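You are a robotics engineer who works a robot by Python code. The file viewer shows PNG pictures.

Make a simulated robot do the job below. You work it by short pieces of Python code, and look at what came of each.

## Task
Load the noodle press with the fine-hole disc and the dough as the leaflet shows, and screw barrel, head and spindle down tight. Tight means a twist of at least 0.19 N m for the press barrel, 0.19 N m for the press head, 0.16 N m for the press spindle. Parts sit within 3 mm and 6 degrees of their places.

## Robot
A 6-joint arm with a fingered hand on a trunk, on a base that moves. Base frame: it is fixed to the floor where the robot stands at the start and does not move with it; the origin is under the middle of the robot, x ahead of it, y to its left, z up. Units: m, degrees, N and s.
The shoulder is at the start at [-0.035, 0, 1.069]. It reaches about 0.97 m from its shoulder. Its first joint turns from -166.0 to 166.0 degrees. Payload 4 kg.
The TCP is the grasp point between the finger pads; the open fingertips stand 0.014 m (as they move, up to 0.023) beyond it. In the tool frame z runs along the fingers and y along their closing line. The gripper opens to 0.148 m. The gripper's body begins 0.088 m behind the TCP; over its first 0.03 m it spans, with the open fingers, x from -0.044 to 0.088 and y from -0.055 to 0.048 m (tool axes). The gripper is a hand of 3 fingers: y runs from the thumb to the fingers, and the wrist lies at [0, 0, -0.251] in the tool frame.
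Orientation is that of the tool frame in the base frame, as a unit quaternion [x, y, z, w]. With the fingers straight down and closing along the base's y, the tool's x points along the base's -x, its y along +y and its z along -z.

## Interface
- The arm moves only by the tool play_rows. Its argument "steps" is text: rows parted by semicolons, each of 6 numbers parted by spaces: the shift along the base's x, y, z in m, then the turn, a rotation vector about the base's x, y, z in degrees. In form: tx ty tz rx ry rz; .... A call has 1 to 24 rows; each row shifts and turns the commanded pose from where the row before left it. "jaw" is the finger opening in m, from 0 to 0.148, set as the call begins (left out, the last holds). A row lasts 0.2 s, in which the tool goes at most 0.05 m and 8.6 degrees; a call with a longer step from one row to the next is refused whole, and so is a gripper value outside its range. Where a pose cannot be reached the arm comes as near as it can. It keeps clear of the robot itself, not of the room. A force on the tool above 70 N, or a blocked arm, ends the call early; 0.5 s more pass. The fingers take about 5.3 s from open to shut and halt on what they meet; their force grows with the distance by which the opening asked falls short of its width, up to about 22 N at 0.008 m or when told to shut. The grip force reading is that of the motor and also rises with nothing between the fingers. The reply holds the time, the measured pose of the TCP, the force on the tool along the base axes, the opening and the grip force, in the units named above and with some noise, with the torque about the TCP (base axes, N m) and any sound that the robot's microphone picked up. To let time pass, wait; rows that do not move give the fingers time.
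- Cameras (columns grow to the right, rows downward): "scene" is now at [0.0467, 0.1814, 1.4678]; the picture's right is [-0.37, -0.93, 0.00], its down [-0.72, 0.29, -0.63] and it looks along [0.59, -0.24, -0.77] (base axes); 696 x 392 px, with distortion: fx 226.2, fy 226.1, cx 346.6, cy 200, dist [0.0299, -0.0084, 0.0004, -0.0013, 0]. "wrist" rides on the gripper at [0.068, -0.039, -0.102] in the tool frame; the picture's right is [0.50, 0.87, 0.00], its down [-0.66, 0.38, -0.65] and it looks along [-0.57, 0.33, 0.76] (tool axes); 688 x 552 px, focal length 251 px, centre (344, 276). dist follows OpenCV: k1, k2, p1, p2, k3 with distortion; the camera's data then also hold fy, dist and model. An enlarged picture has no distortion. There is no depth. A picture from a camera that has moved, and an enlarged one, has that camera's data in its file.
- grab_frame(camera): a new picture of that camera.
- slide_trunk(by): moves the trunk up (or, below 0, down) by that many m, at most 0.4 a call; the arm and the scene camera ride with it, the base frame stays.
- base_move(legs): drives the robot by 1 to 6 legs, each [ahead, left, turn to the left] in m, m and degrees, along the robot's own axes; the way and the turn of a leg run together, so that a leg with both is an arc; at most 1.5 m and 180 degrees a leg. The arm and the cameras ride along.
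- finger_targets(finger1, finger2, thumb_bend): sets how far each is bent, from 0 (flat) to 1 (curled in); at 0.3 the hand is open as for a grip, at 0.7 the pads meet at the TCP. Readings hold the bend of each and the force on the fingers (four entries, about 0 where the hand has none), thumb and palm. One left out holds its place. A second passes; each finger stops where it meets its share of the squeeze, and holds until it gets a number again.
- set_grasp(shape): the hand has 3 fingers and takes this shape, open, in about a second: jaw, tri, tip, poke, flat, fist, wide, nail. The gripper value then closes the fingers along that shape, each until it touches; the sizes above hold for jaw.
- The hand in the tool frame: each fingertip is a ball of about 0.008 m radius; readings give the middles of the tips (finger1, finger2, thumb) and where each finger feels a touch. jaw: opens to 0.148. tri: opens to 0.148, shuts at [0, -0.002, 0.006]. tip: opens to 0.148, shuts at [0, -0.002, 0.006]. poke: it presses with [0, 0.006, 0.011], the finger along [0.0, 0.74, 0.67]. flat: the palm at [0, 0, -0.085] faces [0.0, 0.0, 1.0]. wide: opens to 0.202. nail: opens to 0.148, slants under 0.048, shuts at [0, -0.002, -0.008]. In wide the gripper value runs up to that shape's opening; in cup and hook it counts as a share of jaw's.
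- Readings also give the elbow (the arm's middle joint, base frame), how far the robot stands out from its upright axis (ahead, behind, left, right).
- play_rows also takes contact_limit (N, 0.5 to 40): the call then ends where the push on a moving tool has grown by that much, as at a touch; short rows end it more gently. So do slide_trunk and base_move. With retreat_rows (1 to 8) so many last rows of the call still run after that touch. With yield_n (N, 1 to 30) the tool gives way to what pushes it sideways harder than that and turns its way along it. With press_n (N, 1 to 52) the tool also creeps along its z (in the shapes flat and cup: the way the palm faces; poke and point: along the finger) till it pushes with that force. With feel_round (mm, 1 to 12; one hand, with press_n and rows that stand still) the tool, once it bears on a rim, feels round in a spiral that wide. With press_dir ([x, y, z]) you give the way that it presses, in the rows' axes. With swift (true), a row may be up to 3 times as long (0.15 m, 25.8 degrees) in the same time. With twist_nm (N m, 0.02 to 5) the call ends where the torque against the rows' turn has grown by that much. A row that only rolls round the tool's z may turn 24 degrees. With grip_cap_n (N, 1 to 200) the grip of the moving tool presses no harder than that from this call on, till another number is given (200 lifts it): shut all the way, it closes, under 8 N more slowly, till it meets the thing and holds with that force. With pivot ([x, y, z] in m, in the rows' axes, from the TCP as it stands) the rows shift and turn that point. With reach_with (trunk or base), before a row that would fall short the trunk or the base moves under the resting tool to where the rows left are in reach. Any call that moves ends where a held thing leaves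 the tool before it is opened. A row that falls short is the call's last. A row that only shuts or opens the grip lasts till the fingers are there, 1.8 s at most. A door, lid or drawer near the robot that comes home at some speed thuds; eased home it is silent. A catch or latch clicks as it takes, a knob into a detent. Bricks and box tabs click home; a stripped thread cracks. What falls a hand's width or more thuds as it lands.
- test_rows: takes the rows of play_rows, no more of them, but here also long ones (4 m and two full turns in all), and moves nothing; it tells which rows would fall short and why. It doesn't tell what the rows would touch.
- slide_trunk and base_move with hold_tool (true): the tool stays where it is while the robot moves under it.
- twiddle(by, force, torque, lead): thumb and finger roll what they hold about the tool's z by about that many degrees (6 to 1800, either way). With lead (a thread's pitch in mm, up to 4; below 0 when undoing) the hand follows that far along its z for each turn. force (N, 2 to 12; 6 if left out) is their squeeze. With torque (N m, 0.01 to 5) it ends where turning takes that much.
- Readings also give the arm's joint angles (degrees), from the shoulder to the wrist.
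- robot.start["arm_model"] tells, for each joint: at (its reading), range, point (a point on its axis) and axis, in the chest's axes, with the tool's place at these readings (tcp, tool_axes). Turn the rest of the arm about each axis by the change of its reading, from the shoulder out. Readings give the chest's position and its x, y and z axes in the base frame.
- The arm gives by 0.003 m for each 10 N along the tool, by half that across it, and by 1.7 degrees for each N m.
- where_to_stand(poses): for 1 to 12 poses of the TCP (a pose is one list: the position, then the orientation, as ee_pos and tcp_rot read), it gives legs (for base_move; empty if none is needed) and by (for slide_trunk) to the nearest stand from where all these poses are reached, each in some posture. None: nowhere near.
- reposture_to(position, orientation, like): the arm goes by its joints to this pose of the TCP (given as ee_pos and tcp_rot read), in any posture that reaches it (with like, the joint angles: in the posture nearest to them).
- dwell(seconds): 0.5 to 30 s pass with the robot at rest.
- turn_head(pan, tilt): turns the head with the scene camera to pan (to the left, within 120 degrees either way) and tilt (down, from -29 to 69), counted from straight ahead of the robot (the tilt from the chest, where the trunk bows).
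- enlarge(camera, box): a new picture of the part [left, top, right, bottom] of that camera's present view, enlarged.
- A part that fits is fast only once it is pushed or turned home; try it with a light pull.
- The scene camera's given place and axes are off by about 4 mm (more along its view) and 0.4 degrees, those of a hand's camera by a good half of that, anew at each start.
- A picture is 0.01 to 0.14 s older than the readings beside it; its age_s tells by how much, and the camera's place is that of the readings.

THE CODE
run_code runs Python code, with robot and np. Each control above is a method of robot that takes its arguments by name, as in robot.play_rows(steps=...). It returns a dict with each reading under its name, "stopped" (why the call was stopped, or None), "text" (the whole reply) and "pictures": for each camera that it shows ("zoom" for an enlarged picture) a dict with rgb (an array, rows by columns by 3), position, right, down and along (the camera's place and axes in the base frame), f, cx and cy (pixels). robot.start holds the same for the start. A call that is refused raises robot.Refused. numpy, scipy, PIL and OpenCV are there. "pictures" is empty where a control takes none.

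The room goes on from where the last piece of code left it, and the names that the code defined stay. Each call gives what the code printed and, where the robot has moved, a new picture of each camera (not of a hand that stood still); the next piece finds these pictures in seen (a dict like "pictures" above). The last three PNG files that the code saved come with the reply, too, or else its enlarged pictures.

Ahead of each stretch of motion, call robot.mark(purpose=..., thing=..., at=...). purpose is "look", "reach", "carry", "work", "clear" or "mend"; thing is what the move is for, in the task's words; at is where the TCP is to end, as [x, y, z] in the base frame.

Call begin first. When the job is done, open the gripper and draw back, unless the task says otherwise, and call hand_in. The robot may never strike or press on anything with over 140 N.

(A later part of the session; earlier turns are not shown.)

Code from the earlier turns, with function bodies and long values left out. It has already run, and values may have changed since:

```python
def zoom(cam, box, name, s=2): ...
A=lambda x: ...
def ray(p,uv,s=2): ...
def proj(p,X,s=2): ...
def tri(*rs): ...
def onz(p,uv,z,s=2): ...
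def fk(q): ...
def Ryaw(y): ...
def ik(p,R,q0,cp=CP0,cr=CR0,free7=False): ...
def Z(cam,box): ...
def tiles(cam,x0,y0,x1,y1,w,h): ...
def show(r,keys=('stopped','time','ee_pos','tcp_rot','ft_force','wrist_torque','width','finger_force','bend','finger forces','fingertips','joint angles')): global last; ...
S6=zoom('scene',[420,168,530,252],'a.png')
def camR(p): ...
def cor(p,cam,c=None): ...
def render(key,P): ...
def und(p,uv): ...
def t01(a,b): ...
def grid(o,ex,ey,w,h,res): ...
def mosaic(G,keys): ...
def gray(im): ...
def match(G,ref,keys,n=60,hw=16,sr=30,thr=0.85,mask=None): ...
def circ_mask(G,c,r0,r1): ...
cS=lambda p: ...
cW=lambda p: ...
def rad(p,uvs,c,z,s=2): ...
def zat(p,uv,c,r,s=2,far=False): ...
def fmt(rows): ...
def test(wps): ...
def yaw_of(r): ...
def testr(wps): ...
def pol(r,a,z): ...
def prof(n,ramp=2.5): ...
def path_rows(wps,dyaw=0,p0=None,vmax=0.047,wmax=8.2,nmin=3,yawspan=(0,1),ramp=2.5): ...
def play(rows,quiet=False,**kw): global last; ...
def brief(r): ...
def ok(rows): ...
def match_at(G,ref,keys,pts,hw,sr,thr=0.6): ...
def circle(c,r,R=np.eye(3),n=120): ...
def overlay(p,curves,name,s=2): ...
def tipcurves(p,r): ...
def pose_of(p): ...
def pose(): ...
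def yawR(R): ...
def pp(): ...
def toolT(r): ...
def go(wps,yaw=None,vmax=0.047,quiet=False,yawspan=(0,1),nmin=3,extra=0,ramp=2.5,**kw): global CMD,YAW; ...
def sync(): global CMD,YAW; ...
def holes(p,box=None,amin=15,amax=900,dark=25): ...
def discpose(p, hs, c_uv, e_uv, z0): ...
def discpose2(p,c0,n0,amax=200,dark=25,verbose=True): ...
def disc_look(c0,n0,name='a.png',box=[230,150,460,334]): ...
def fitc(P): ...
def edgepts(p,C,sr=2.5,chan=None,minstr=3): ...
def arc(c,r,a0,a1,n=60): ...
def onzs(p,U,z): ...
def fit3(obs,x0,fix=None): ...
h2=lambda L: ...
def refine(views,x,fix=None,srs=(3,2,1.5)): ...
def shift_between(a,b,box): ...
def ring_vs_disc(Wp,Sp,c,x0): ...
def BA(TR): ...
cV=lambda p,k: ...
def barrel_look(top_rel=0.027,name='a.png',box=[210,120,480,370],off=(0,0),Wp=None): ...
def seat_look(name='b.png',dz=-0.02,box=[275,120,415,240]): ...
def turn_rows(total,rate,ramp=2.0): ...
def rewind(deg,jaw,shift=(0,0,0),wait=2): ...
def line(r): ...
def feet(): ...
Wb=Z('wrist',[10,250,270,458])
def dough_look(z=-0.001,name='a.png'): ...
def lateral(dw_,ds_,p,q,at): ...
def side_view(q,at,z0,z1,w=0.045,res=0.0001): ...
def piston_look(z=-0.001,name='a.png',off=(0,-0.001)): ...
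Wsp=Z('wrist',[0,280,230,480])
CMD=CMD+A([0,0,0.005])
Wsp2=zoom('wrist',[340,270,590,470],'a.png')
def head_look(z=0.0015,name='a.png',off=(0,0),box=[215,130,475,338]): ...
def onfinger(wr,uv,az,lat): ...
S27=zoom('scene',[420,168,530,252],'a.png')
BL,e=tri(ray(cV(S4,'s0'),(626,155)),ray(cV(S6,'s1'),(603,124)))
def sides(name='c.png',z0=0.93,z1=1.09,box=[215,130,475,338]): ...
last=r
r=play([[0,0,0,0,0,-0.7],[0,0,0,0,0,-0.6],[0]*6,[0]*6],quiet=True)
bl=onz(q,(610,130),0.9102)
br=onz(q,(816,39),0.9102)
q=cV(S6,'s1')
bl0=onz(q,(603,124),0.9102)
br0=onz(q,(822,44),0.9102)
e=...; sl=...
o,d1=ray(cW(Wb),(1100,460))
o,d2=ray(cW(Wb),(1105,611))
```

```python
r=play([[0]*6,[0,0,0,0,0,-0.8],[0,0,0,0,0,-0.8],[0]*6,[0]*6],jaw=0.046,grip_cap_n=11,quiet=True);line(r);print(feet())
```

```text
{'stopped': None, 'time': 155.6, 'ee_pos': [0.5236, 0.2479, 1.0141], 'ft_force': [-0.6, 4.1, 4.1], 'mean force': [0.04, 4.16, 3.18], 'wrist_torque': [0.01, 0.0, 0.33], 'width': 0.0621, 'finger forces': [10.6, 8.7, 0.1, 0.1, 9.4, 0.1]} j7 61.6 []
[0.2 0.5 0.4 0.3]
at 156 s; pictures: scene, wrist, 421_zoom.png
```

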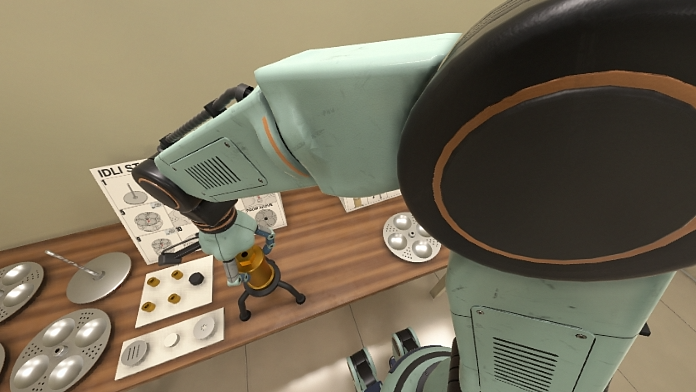

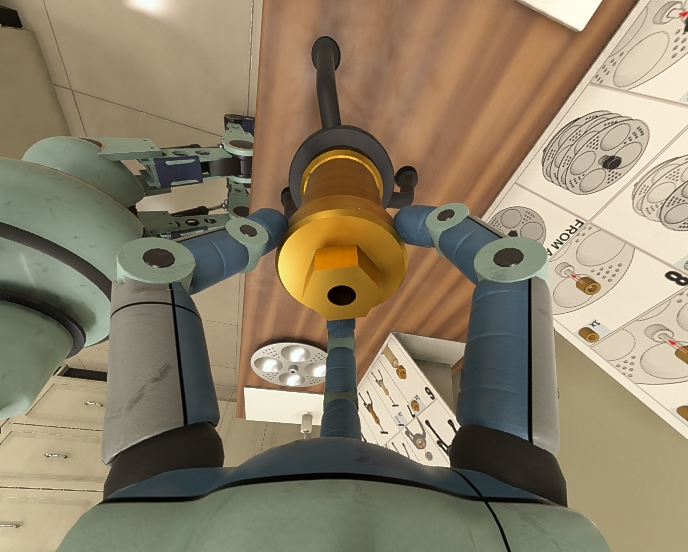

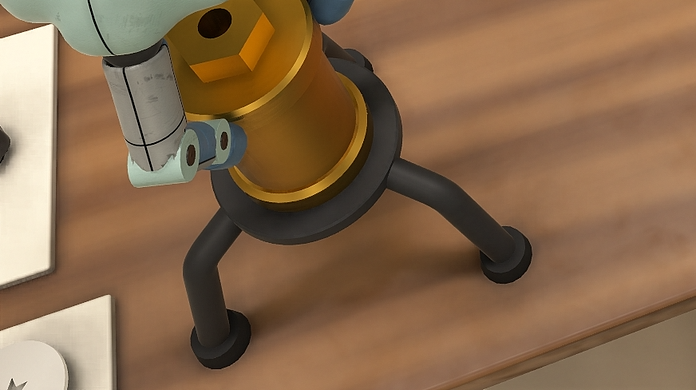

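```python
robot.mark(purpose='clear',thing='press head',at=[0.5238,0.248,1.06])
r=play([[0]*6]*2+[[0,0,0.004,0,0,0],[0,0,0.009,0,0,0],[0,0,0.007,0,0,0]],jaw=0.074,grip_cap_n=200,quiet=True);line(r)
YAW=-105;sync();print(CMD,YAW)
W48,a,b=head_look(z=0.015);HOLE=CMD+a[:3]-pose_of(W48)[0];print('hole',HOLE)
robot.mark(purpose='reach',thing='press spindle',at=[0.609,-0.504,0.915])
go([CMD+A([0.002,-0.004,0.026]),[0.555,0.15,1.065],[0.603,-0.38,1.0],[0.609,-0.50,0.962],[0.609,-0.504,0.94]],yaw=-84.7,vmax=0.047,jaw=0.056)
t,Rt=pp()
W49=zoom('wrist',[200,120,490,352],'a.png')
S30=zoom('scene',[445,150,515,210],'b.png')
S31=zoom('scene',[205,225,295,300],'c.png')
```

```text
{'stopped': None, 'time': 158.5, 'ee_pos': [0.5223, 0.2456, 1.0339], 'ft_force': [0.1, -0.1, -0.5], 'mean force': None, 'wrist_torque': [0.01, 0.02, -0.03], 'width': 0.0738, 'finger forces': [0.0, 0.1, 0.0, 0.1, 0.1, 0.0]} j7 61.9 []
[0.523  0.2464 1.0337] -105.67905156885737
rim tool [-0.0002  0.0007  0.0166] rel [ 0.0007 -0.0002 -0.0166] 0.063 hole rel [ 0.0006 -0.0006  0.0016] 0.021 lean [-0.4 -1. ]
hole [0.5235 0.2459 1.0353]
time: 163.2
ee_pos: [0.6101, -0.5031, 0.9405]
tcp_rot: [0.674, 0.738, 0.001, -0.002]
ft_force: [1.2, 0.1, -0.1]
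wrist_torque: [0.02, 0.0, 0.02]
width: 0.0549
finger_force: 0.0
bend: [0.55, 0.55, 0.55]
finger forces: [0.0, 0.1, 0.0, 0.0, 0.0, 0.1]
fingertips: [[0.0306, 0.0188, 0.0065], [-0.0305, 0.0176, 0.0065], [0.0, -0.0363, 0.0058]]
joint angles: [47.4, 41.1, 0.0, 65.5, 7.9, 67.2, -55.3]
joints allow a turn about the tool's z of: [220.0, -110.0] 
yaw -84.8
TCP [ 0.6088 -0.5026  0.9396] yaw -84.9 axis deg [-0.12  0.26]
a.png (552, 688, 3) {'f': 595.9, 'cx': 341.6, 'cy': 370.9}
b.png (390, 696, 3) {'f': 1473.8, 'cx': -514.0, 'cy': 324.5}
c.png (390, 696, 3) {'f': 1182.3, 'cx': 846.9, 'cy': -129.2}
at 163 s; pictures: scene, wrist, a.png, b.png, c.png
```

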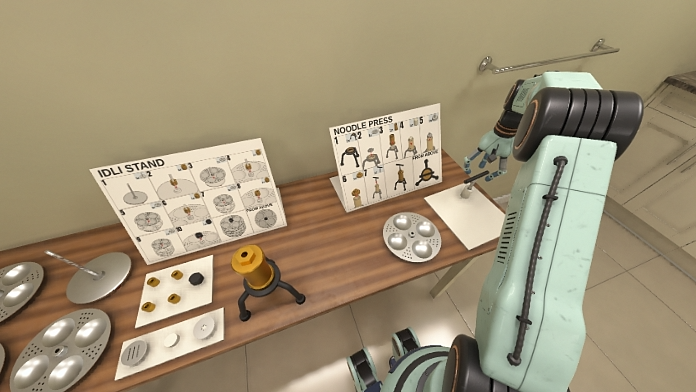

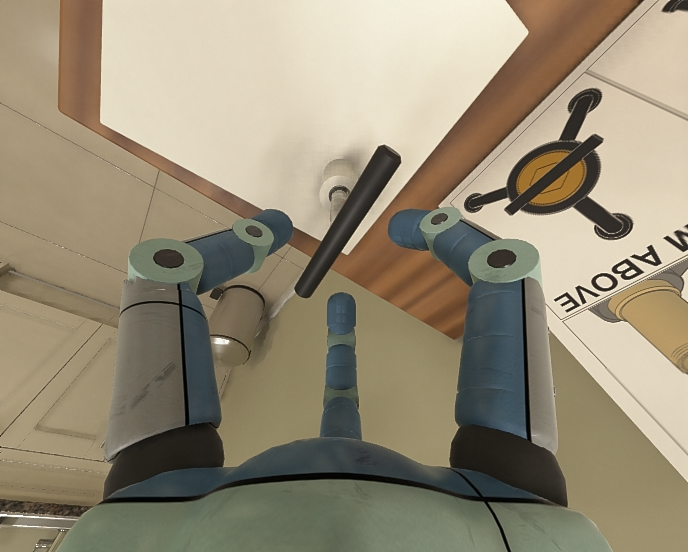

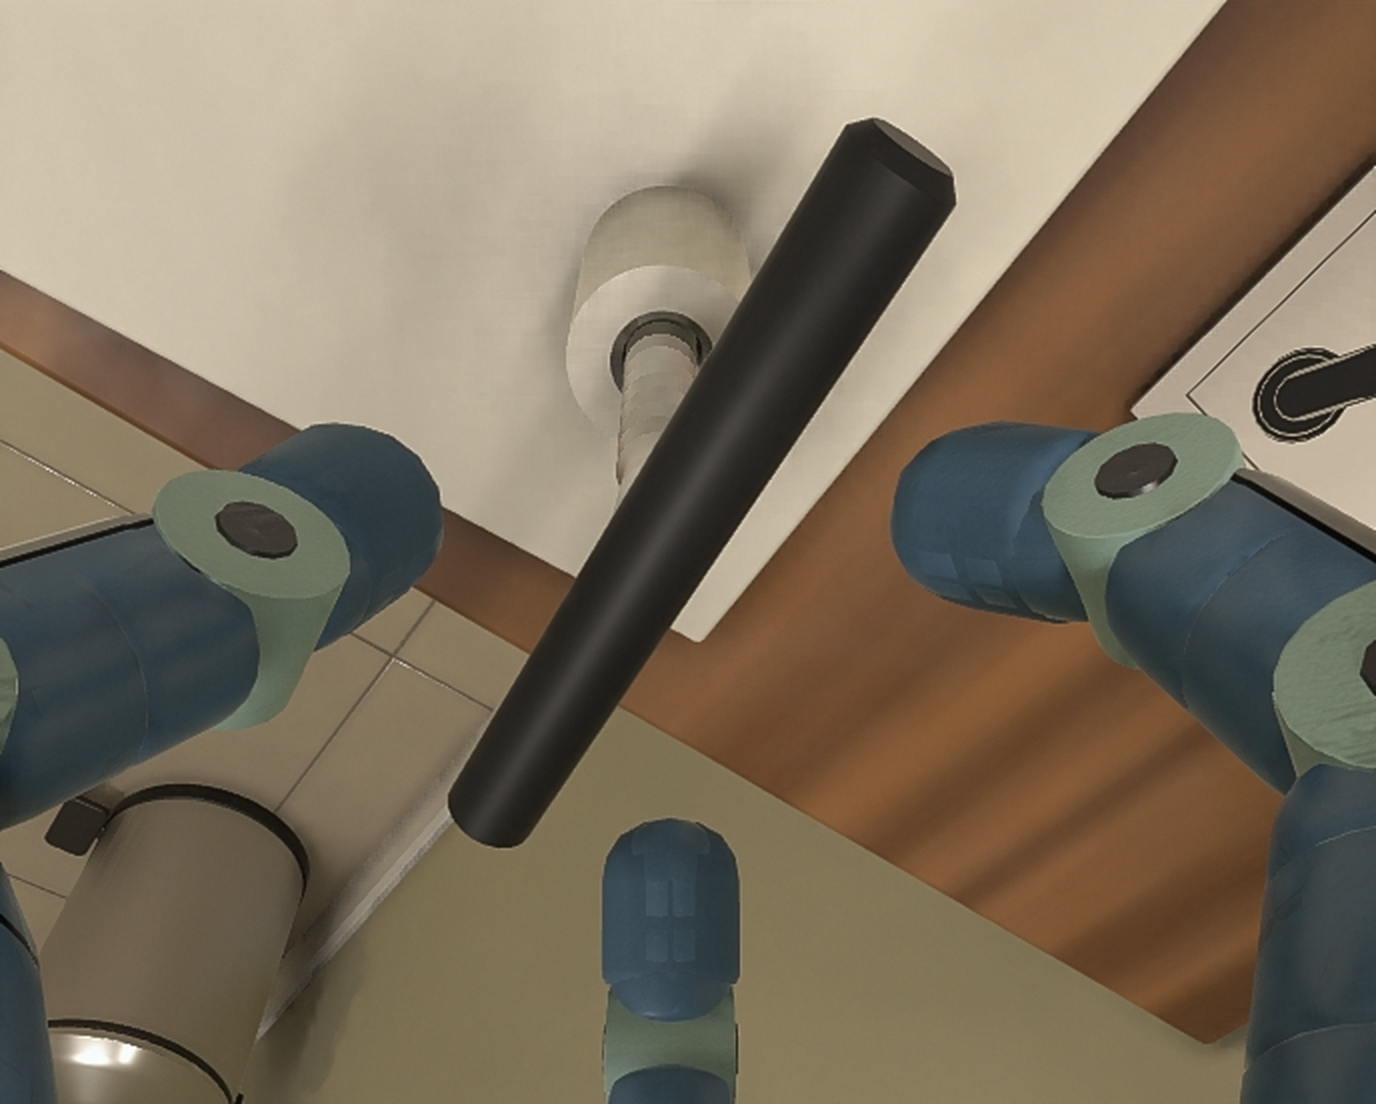

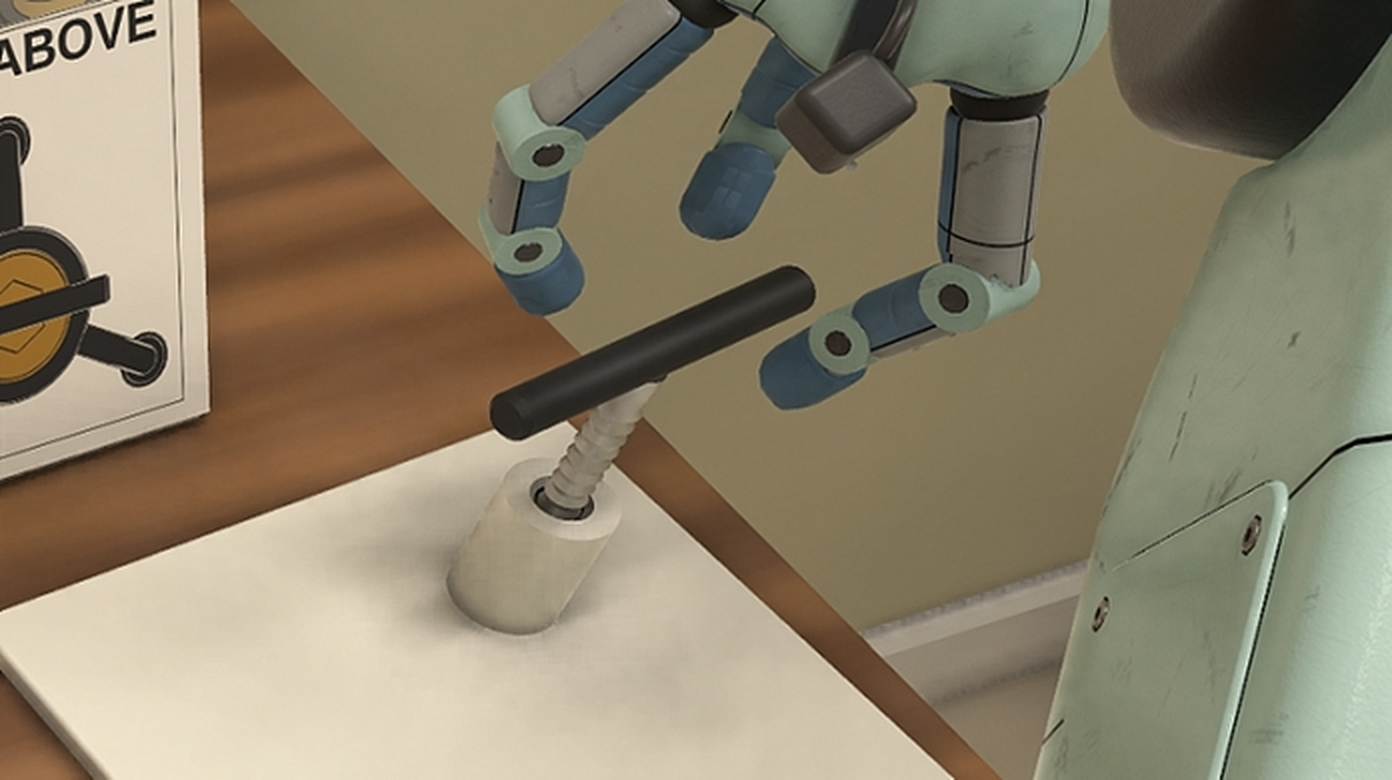

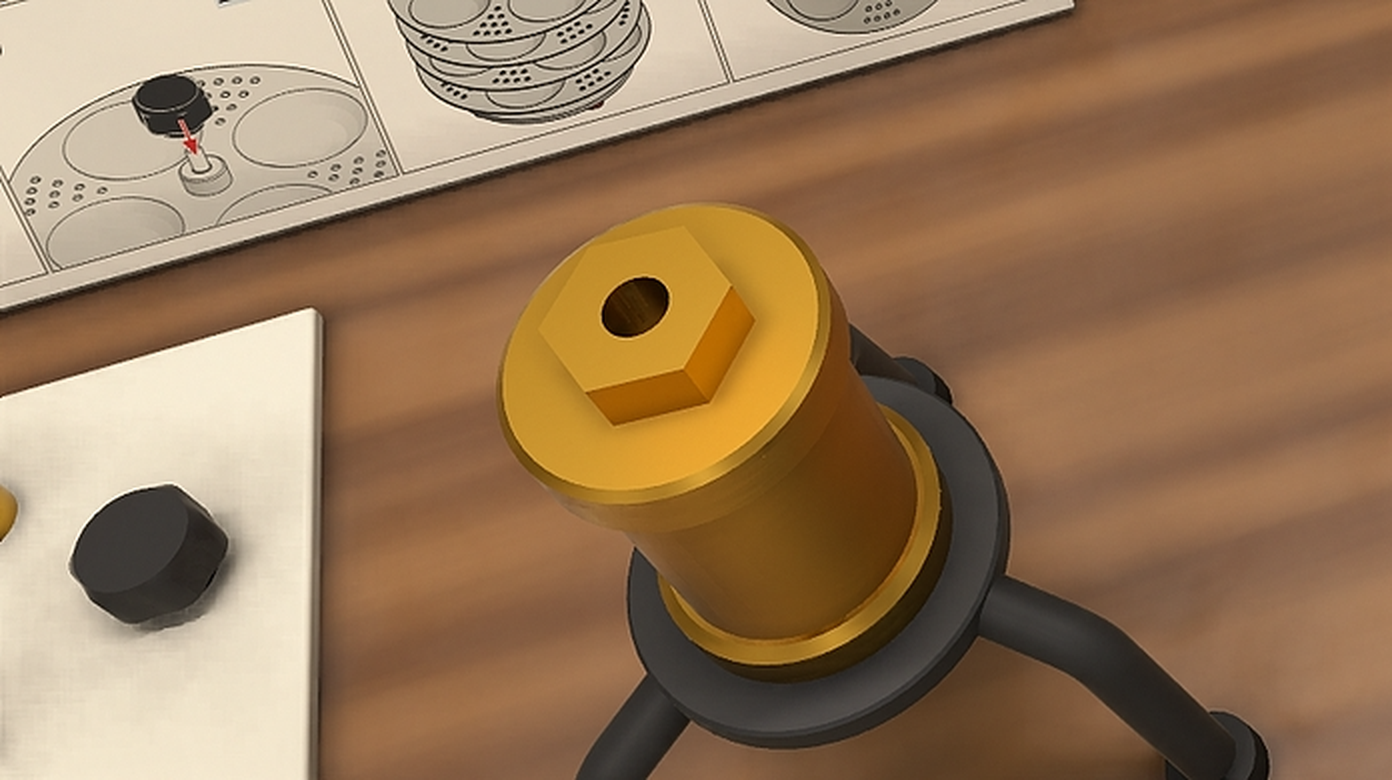

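```python
W50=zoom('wrist',[200,120,490,352],'a.png')
p=cW(W49);t,R=pose_of(W49);print(t,yawR(R))
s=cS(S30)
for a,b in [((912,147),(510,416)),((912,147),(795,288)),((492,820),(510,416)),((492,820),(795,288))]:
    print(a,b,tri(ray(p,a),ray(s,b)))
for z in (0.908,0.910,0.912):
    e1=onz(p,(912,147),z);e2=onz(p,(492,820),z);print(z,e1,e2,(e1+e2)/2,(e1+e2)/2-t,np.linalg.norm(e1-e2),np.degrees(np.arctan2(*(e2-e1)[[1,0]])))
    e1=onz(s,(510,416),z);e2=onz(s,(795,288),z);print('  S',e1,e2,(e1+e2)/2,np.linalg.norm(e1-e2))
print(onz(p,(661,357),0.850),onz(p,(661,357),0.850)-t)
```

```text
a.png (552, 688, 3) {'f': 595.9, 'cx': 341.6, 'cy': 370.9}
[ 0.6088 -0.5026  0.9396] -84.86727005733074
(912, 147) (510, 416) (array([ 0.6026, -0.4498,  0.9107]), [0.0004, 0.0004])
(912, 147) (795, 288) (array([ 0.565 , -0.4434,  1.0029]), [0.0104, 0.0104])
(492, 820) (510, 416) (array([ 0.6404, -0.5614,  0.853 ]), [0.0387, 0.0387])
(492, 820) (795, 288) (array([ 0.6147, -0.559 ,  0.9088]), [0.0002, 0.0002])
0.908 [ 0.603  -0.4502  0.908 ] [ 0.6149 -0.5599  0.908 ] [ 0.6089 -0.5051  0.908 ] [ 0.0002 -0.0024 -0.0316] 0.11039027521843264 -83.82046842858534
  S [ 0.6048 -0.4526  0.908 ] [ 0.6154 -0.5597  0.908 ] [ 0.6101 -0.5062  0.908 ] 0.1076636424332767
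0.91 [ 0.6024 -0.45    0.91  ] [ 0.6141 -0.5581  0.91  ] [ 0.6083 -0.504   0.91  ] [-0.0005 -0.0014 -0.0296] 0.10873194420800024 -83.82046842858536
  S [ 0.6036 -0.4505  0.91  ] [ 0.6141 -0.5573  0.91  ] [ 0.6088 -0.5039  0.91  ] 0.10728236113401192
0.912 [ 0.6018 -0.4498  0.912 ] [ 0.6134 -0.5562  0.912 ] [ 0.6076 -0.503   0.912 ] [-0.0012 -0.0004 -0.0276] 0.10707361319756782 -83.82046842858539
  S [ 0.6023 -0.4484  0.912 ] [ 0.6128 -0.5548  0.912 ] [ 0.6075 -0.5016  0.912 ] 0.10690107983474713
[ 0.6076 -0.5039  0.85  ] [-0.0012 -0.0012 -0.0896]
at 163 s; pictures: a.png
```

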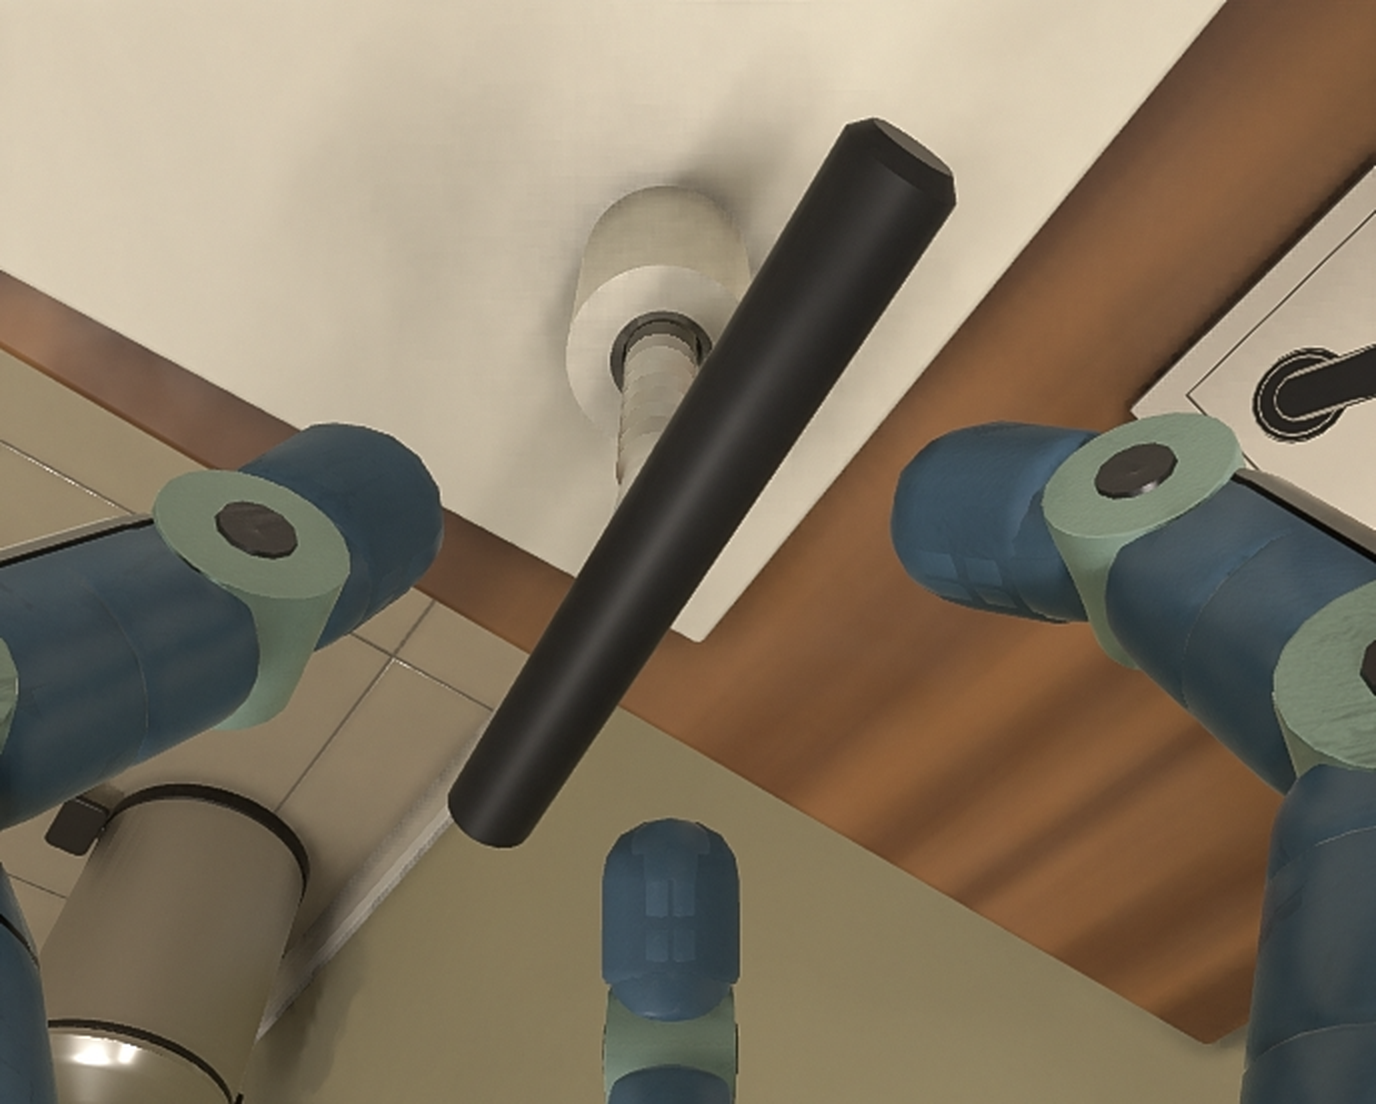

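```python
def bar_axis(p,L,Rr,rad=0.0068):
    o=A(p['position'])
    def pl(a,b):
        n=np.cross(ray(p,a)[1],ray(p,b)[1]);return n/np.linalg.norm(n)
    n1=pl(*L);n2=pl(*Rr)
    mid=ray(p,np.mean(list(L)+list(Rr),0))[1]
    if n1@mid<0:n1=-n1
    if n2@mid<0:n2=-n2
    d=np.cross(n1,n2);d/=np.linalg.norm(d)
    X=o+np.linalg.solve(np.stack([n1,n2,d]),[rad,rad,0])
    return X,d
X,d=bar_axis(p,[(846,126),(449,800)],[(955,200),(527,838)])
X=X+d*((t-X)@d);print(X-t,d,np.degrees(np.arctan2(d[1],d[0])))
robot.mark(purpose='reach',thing='press spindle',at=[0.6083,-0.505,0.915])
r=go([[0.6083,-0.5050,0.9152]],yaw=-84.0,vmax=0.012,contact_limit=4)
W51=zoom('wrist',[200,120,490,352],'a.png')
t,R=pose_of(W51);print(t,yawR(R))
```

```text
[-0.0002  0.0007 -0.0329] [-0.1093  0.9937  0.0233] 96.27560428109705
time: 164.6
ee_pos: [0.6098, -0.5046, 0.9166]
tcp_rot: [0.672, 0.741, 0.0, -0.002]
ft_force: [0.1, 0.3, 0.1]
wrist_torque: [-0.01, 0.0, 0.02]
width: 0.0549
finger_force: 0.1
bend: [0.55, 0.55, 0.55]
finger forces: [0.1, 0.1, 0.0, 0.1, 0.0, 0.0]
fingertips: [[0.0306, 0.0188, 0.0065], [-0.0305, 0.0176, 0.0065], [0.0, -0.0363, 0.0058]]
joint angles: [47.2, 42.7, 0.0, 66.5, 8.0, 64.6, -55.8]
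joints allow a turn about the tool's z of: [220.0, -110.0] 
yaw -84.4
a.png (552, 688, 3) {'f': 595.9, 'cx': 341.6, 'cy': 370.9}
[ 0.6097 -0.5041  0.9163] -84.42837336541483
at 165 s; pictures: scene, wrist, a.png
```

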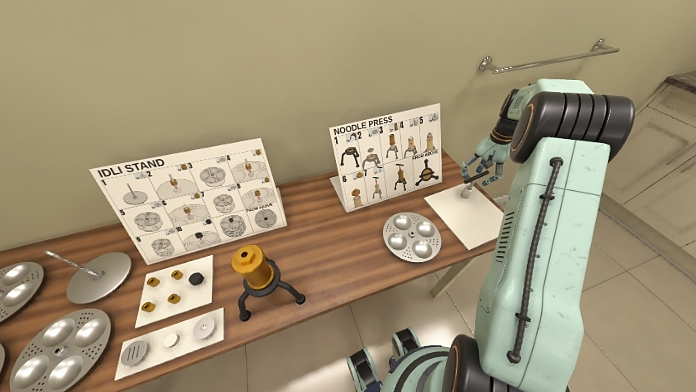

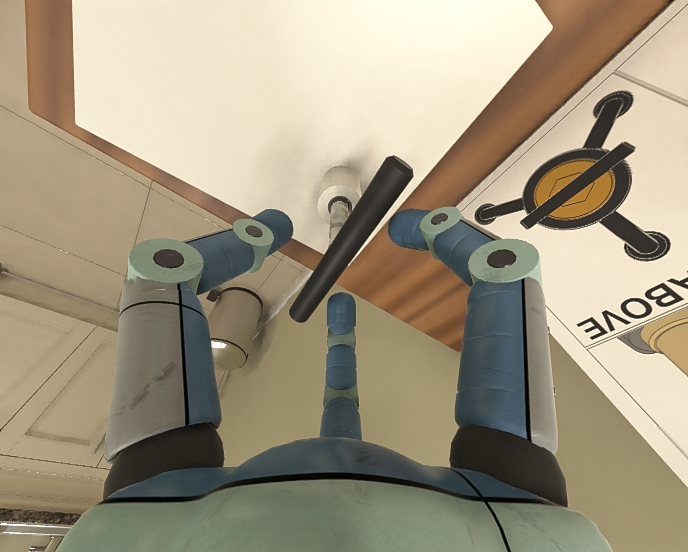

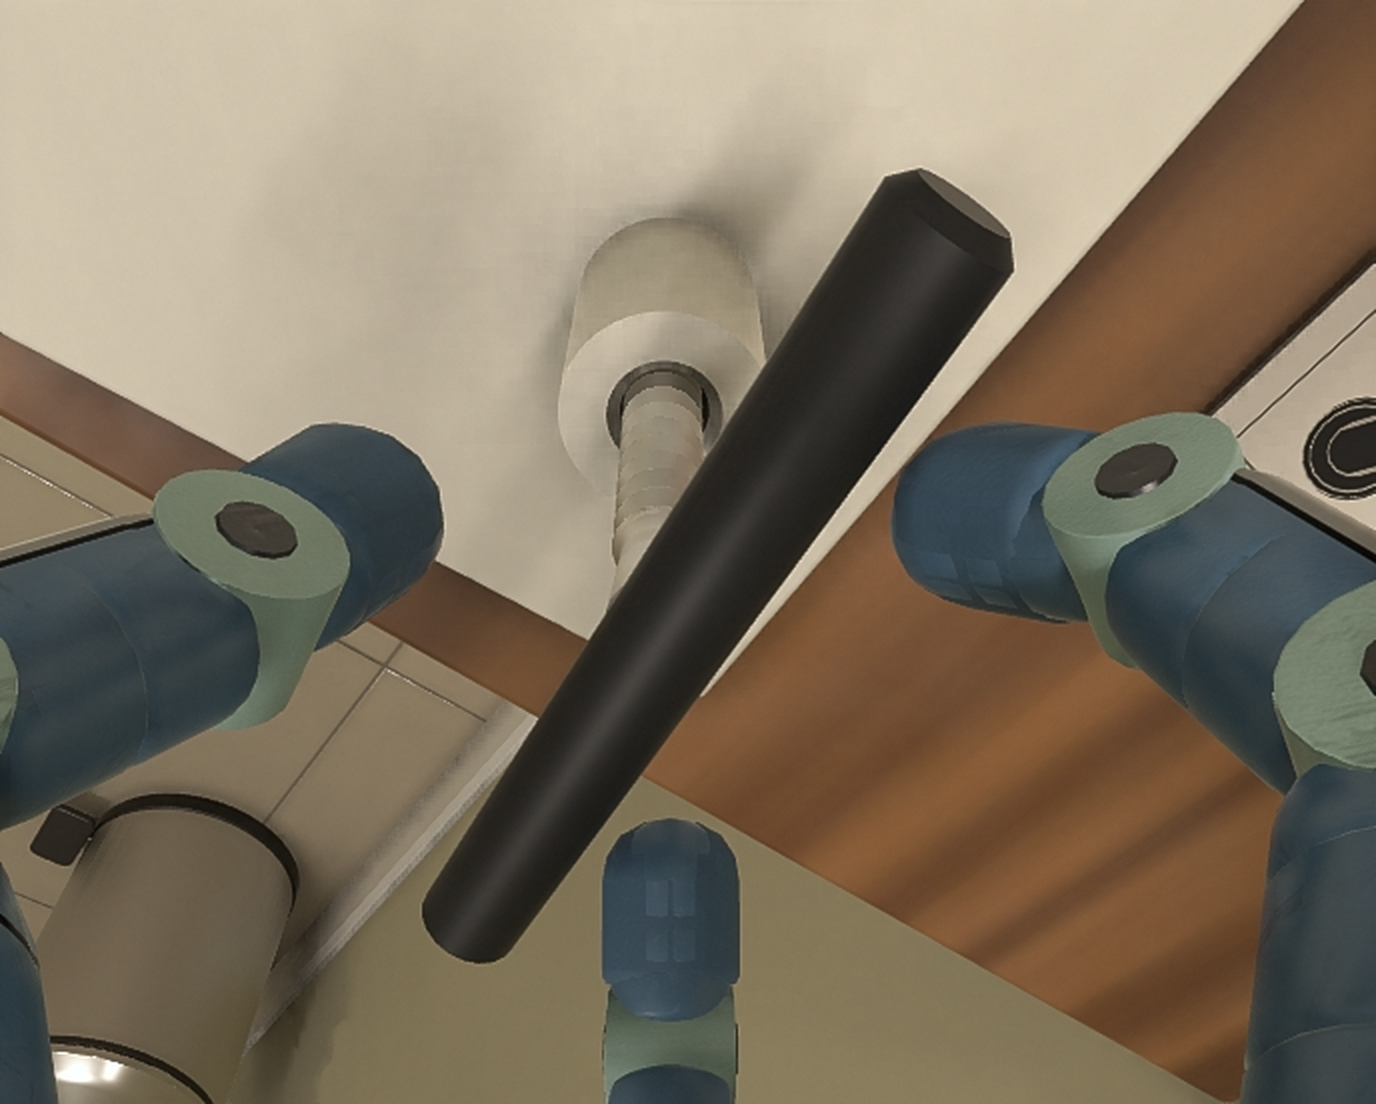

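```python
p=cW(W51);t,R=pose_of(W51)
a=tri(ray(p,(963,202)),ray(s,(510,416)));b=tri(ray(p,(473,931)),ray(s,(795,288)))
print(a,b);print(R.T@(a[0]-t),R.T@(b[0]-t))
for z in (0.005,0.007,0.009):
    e1=onz(p,(963,202),t[2]-z);e2=onz(p,(473,931),t[2]-z);print(z,R.T@(e1-t),R.T@(e2-t),np.linalg.norm(e1-e2))
for rad in (0.0065,0.0068):
    X,d=bar_axis(p,[(885,176),(425,900)],[(1013,271),(517,947)],rad)
    X=X+d*((t-X)@d);print(R.T@(X-t),R.T@d)
print(R.T@(onz(p,(665,411),0.850)-t))
overlay(p,tipcurves(p,last),'a.png')
S32=zoom('scene',[440,135,530,205],'b.png')
```

```text
(array([ 0.6027, -0.4497,  0.9108]), [0.0003, 0.0003]) (array([ 0.6168, -0.5627,  0.9057]), [0.0001, 0.0001])
[ 0.0548 -0.0017  0.0058] [-0.0591  0.0015  0.0102]
0.005 [ 0.0548 -0.0022  0.0053] [-0.0528 -0.0006  0.0047] 0.10756913564641303
0.007 [ 0.0545 -0.0015  0.0073] [-0.0551  0.0001  0.0067] 0.10958629434460335
0.009 [ 0.0542 -0.0008  0.0093] [-0.0574  0.0008  0.0087] 0.1116034530427936
[ 0.     -0.0037 -0.0006] [ 0.9998 -0.0014  0.0191]
[-0.0001 -0.002   0.0041] [ 0.9998 -0.0014  0.0191]
[ 0.0002 -0.0011  0.0663]
b.png (390, 696, 3) {'f': 1264.8, 'cx': -418.2, 'cy': 361.8}
at 165 s; pictures: a.png, b.png
```

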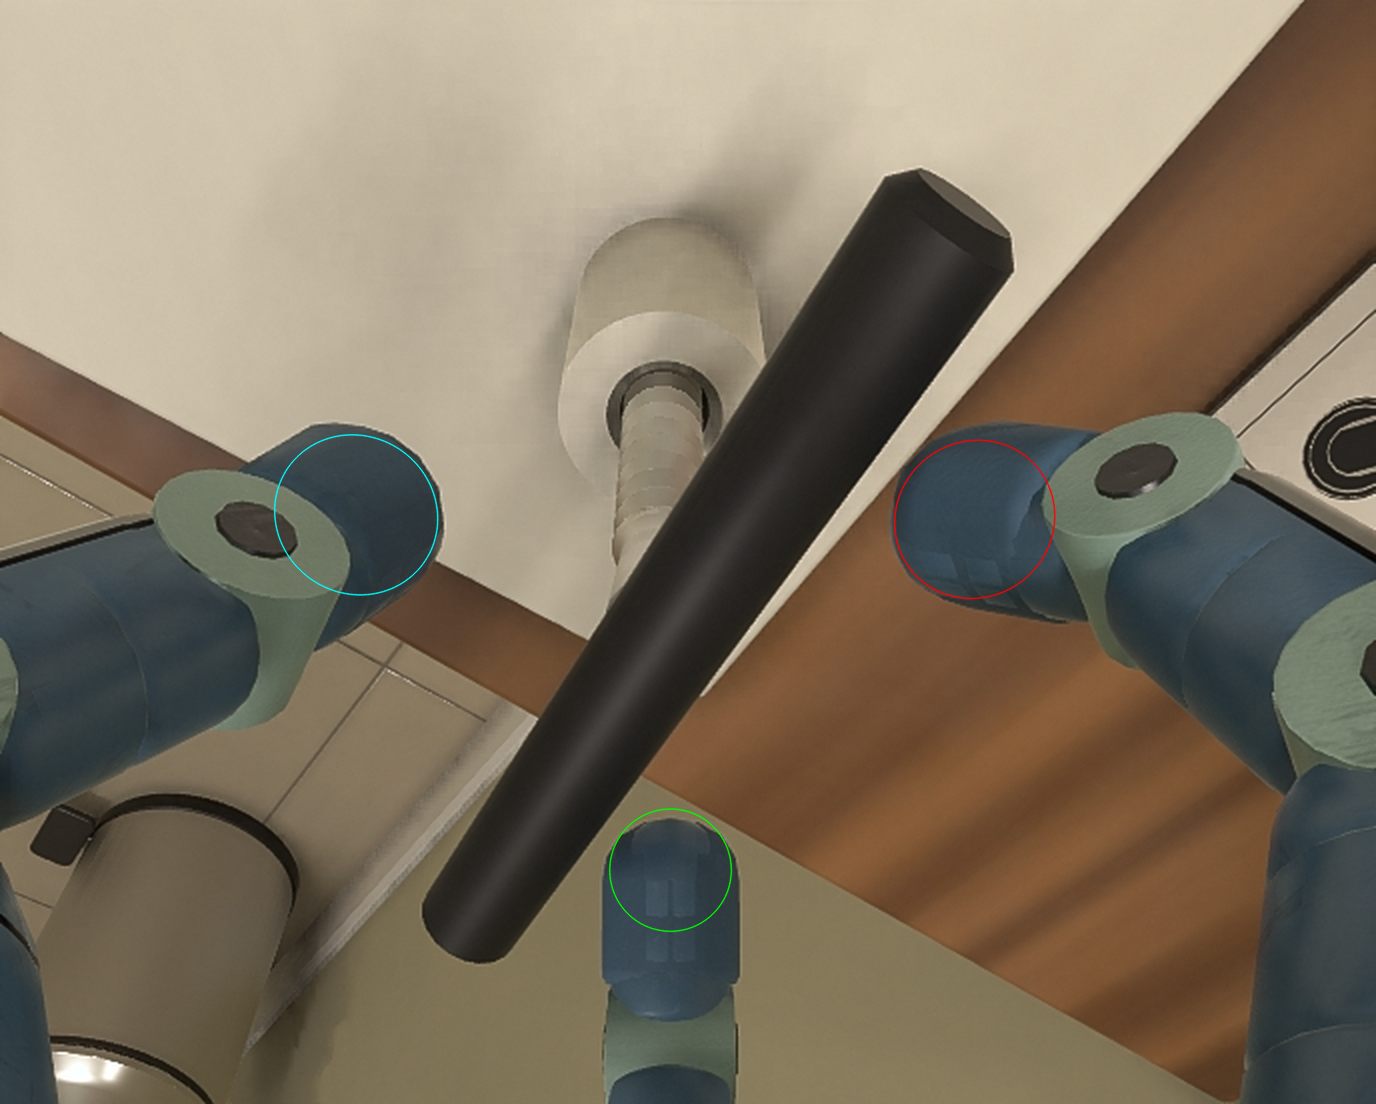

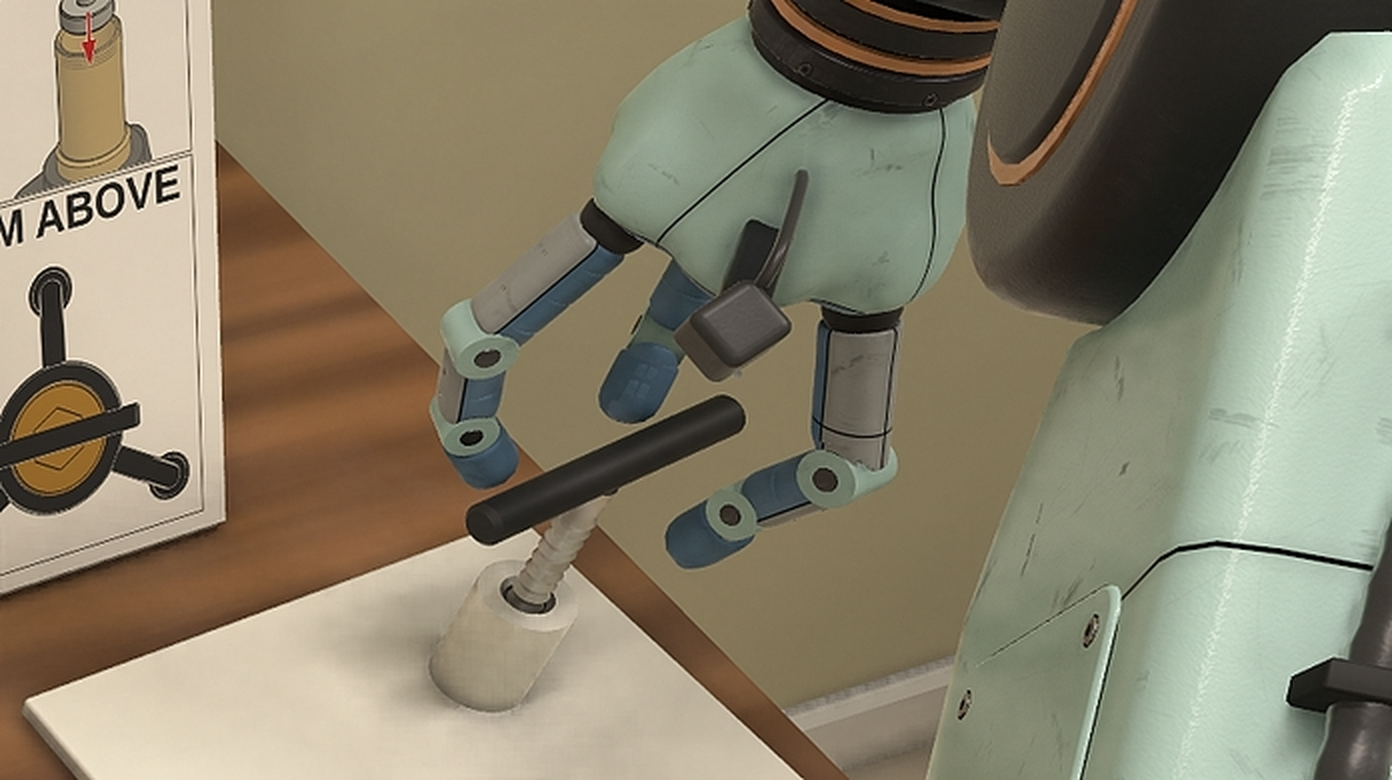

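```python
r=go([CMD+A([-0.0009,-0.0003,-0.0025])],nmin=2,quiet=True,grip_cap_n=7);line(r)
r=robot.finger_targets(finger1=0.603,finger2=0.603,thumb_bend=0.68);last=r;brief(r)
W52=zoom('wrist',[200,120,490,352],'a.png')
```

```text
{'stopped': None, 'time': 165.3, 'ee_pos': [0.6094, -0.5041, 0.9135], 'ft_force': [-0.2, -0.3, 1.3], 'mean force': None, 'wrist_torque': [0.0, 0.0, 0.01], 'width': 0.0549, 'finger forces': [0.1, 0.0, 0.0, 0.0, 0.1, 0.1]} j7 -55.9 []
time: 166.6
ee_pos: [0.6093, -0.5044, 0.9135]
tcp_rot: [0.672, 0.741, 0.0, -0.002]
ft_force: [0.0, -0.9, -0.5]
mean force: [0.07, 0.07, 0.15]
wrist_torque: [-0.02, 0.0, -0.04]
width: 0.0289
finger_force: 0.0
bend: [0.6, 0.6, 0.64]
finger forces: [0.0, 0.0, 0.0, 0.0, 0.1, 0.0]
fingertips: [[0.0234, 0.0132, 0.0064], [-0.0225, 0.0143, 0.0064], [-0.0004, -0.0238, 0.0085]]
joint angles: [47.2, 42.8, 0.0, 66.8, 8.0, 64.2, -55.9] 
yaw -84.4
a.png (552, 688, 3) {'f': 595.9, 'cx': 341.6, 'cy': 370.9}
at 167 s; pictures: scene, wrist, a.png
```

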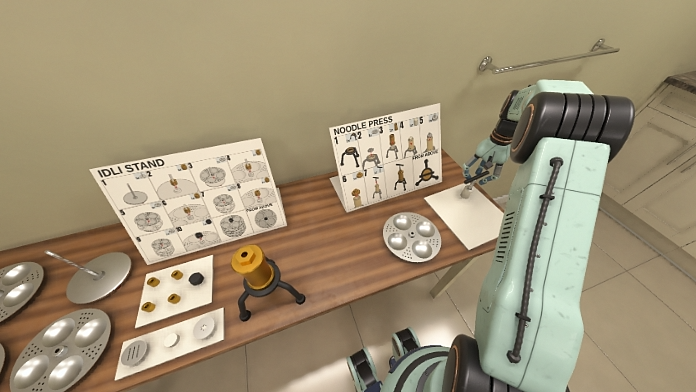

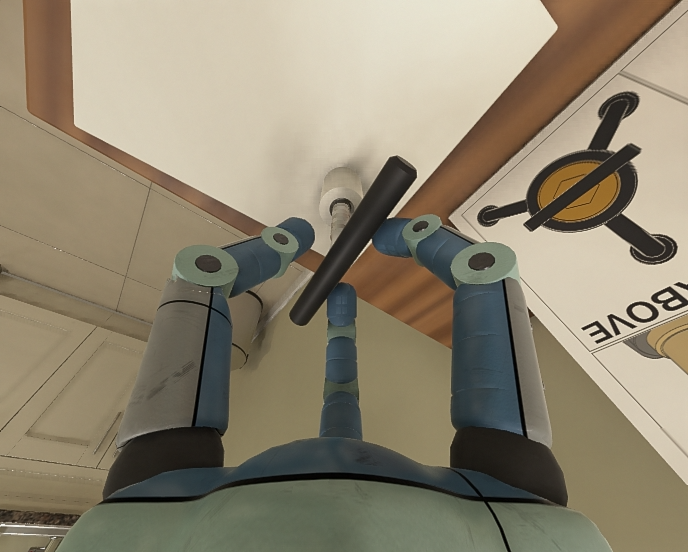

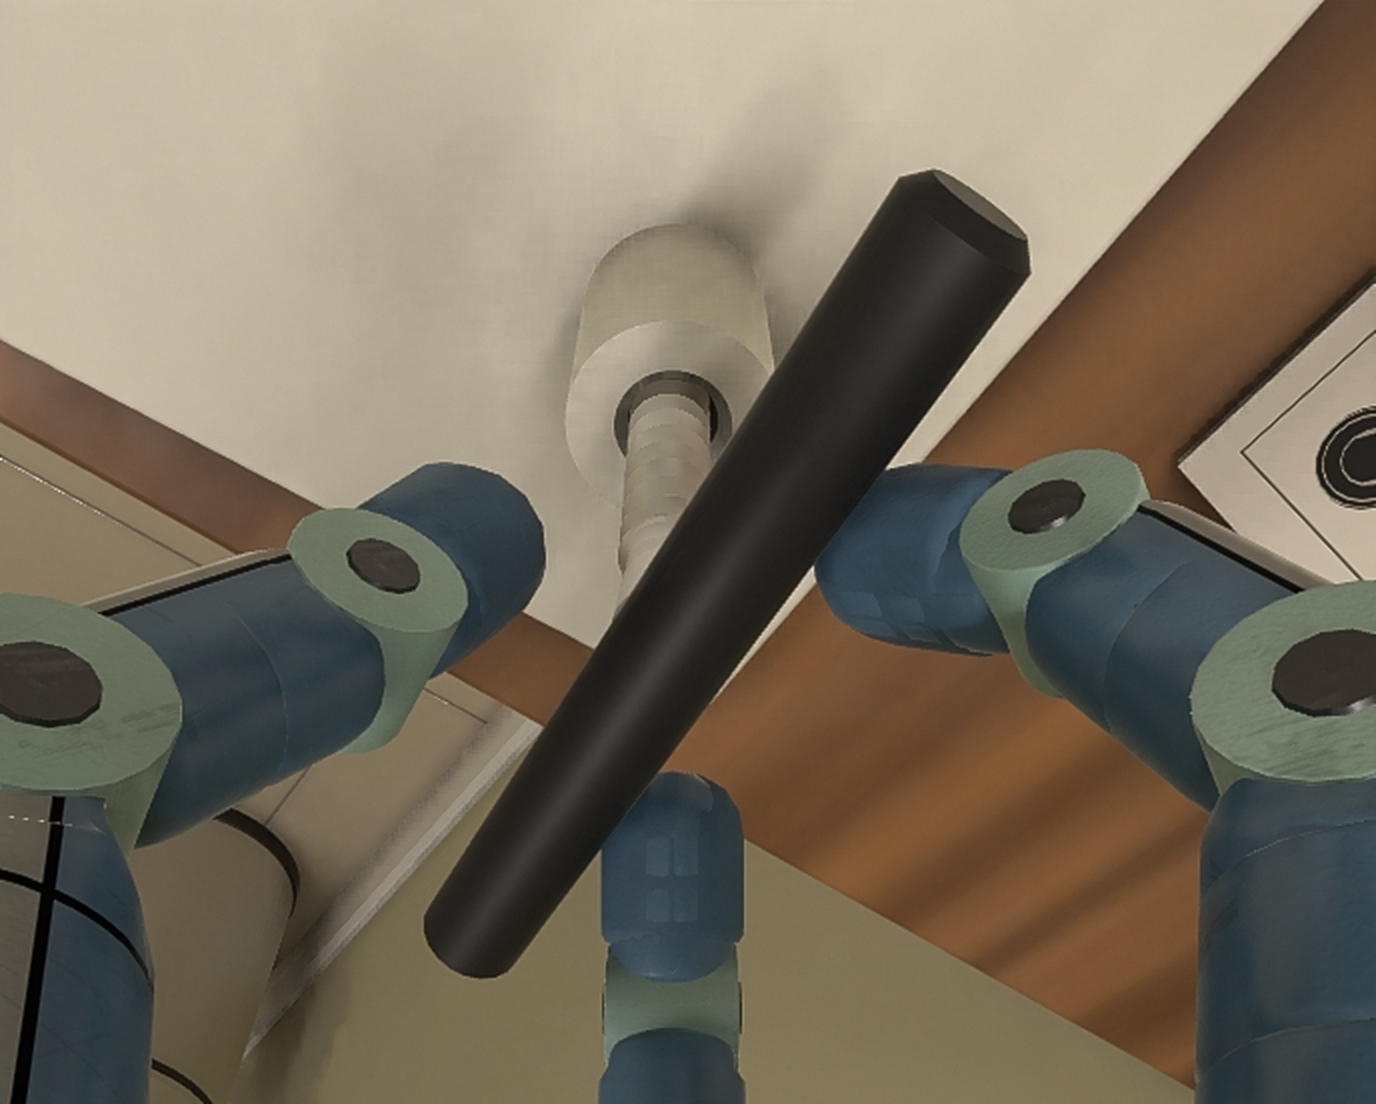

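```python
r=robot.dwell(seconds=0.6);last=r;brief(r)
W52=zoom('wrist',[200,120,490,352],'a.png')
```

```text
time: 167.2
ee_pos: [0.6093, -0.5044, 0.9134]
tcp_rot: [0.672, 0.741, 0.0, -0.002]
ft_force: [-0.7, 0.5, -0.5]
mean force: [0.17, 0.0, 0.07]
wrist_torque: [-0.01, 0.03, 0.0]
width: 0.0204
finger_force: 1.3
bend: [0.6, 0.6, 0.68]
finger forces: [0.7, 0.5, 0.0, 0.1, 1.2, 0.1]
fingertips: [[0.0234, 0.0132, 0.0064], [-0.0225, 0.0143, 0.0064], [0.0001, -0.0146, 0.0071]]
touch: [[0.0227, 0.006, 0.0033], [-0.0228, 0.0072, 0.0043], [0.0005, -0.0075, 0.0052]]
joint angles: [47.2, 42.8, 0.0, 66.8, 8.0, 64.2, -55.9] 
yaw -84.4
a.png (552, 688, 3) {'f': 595.9, 'cx': 341.6, 'cy': 370.9}
at 167 s; pictures: scene, wrist, a.png
```

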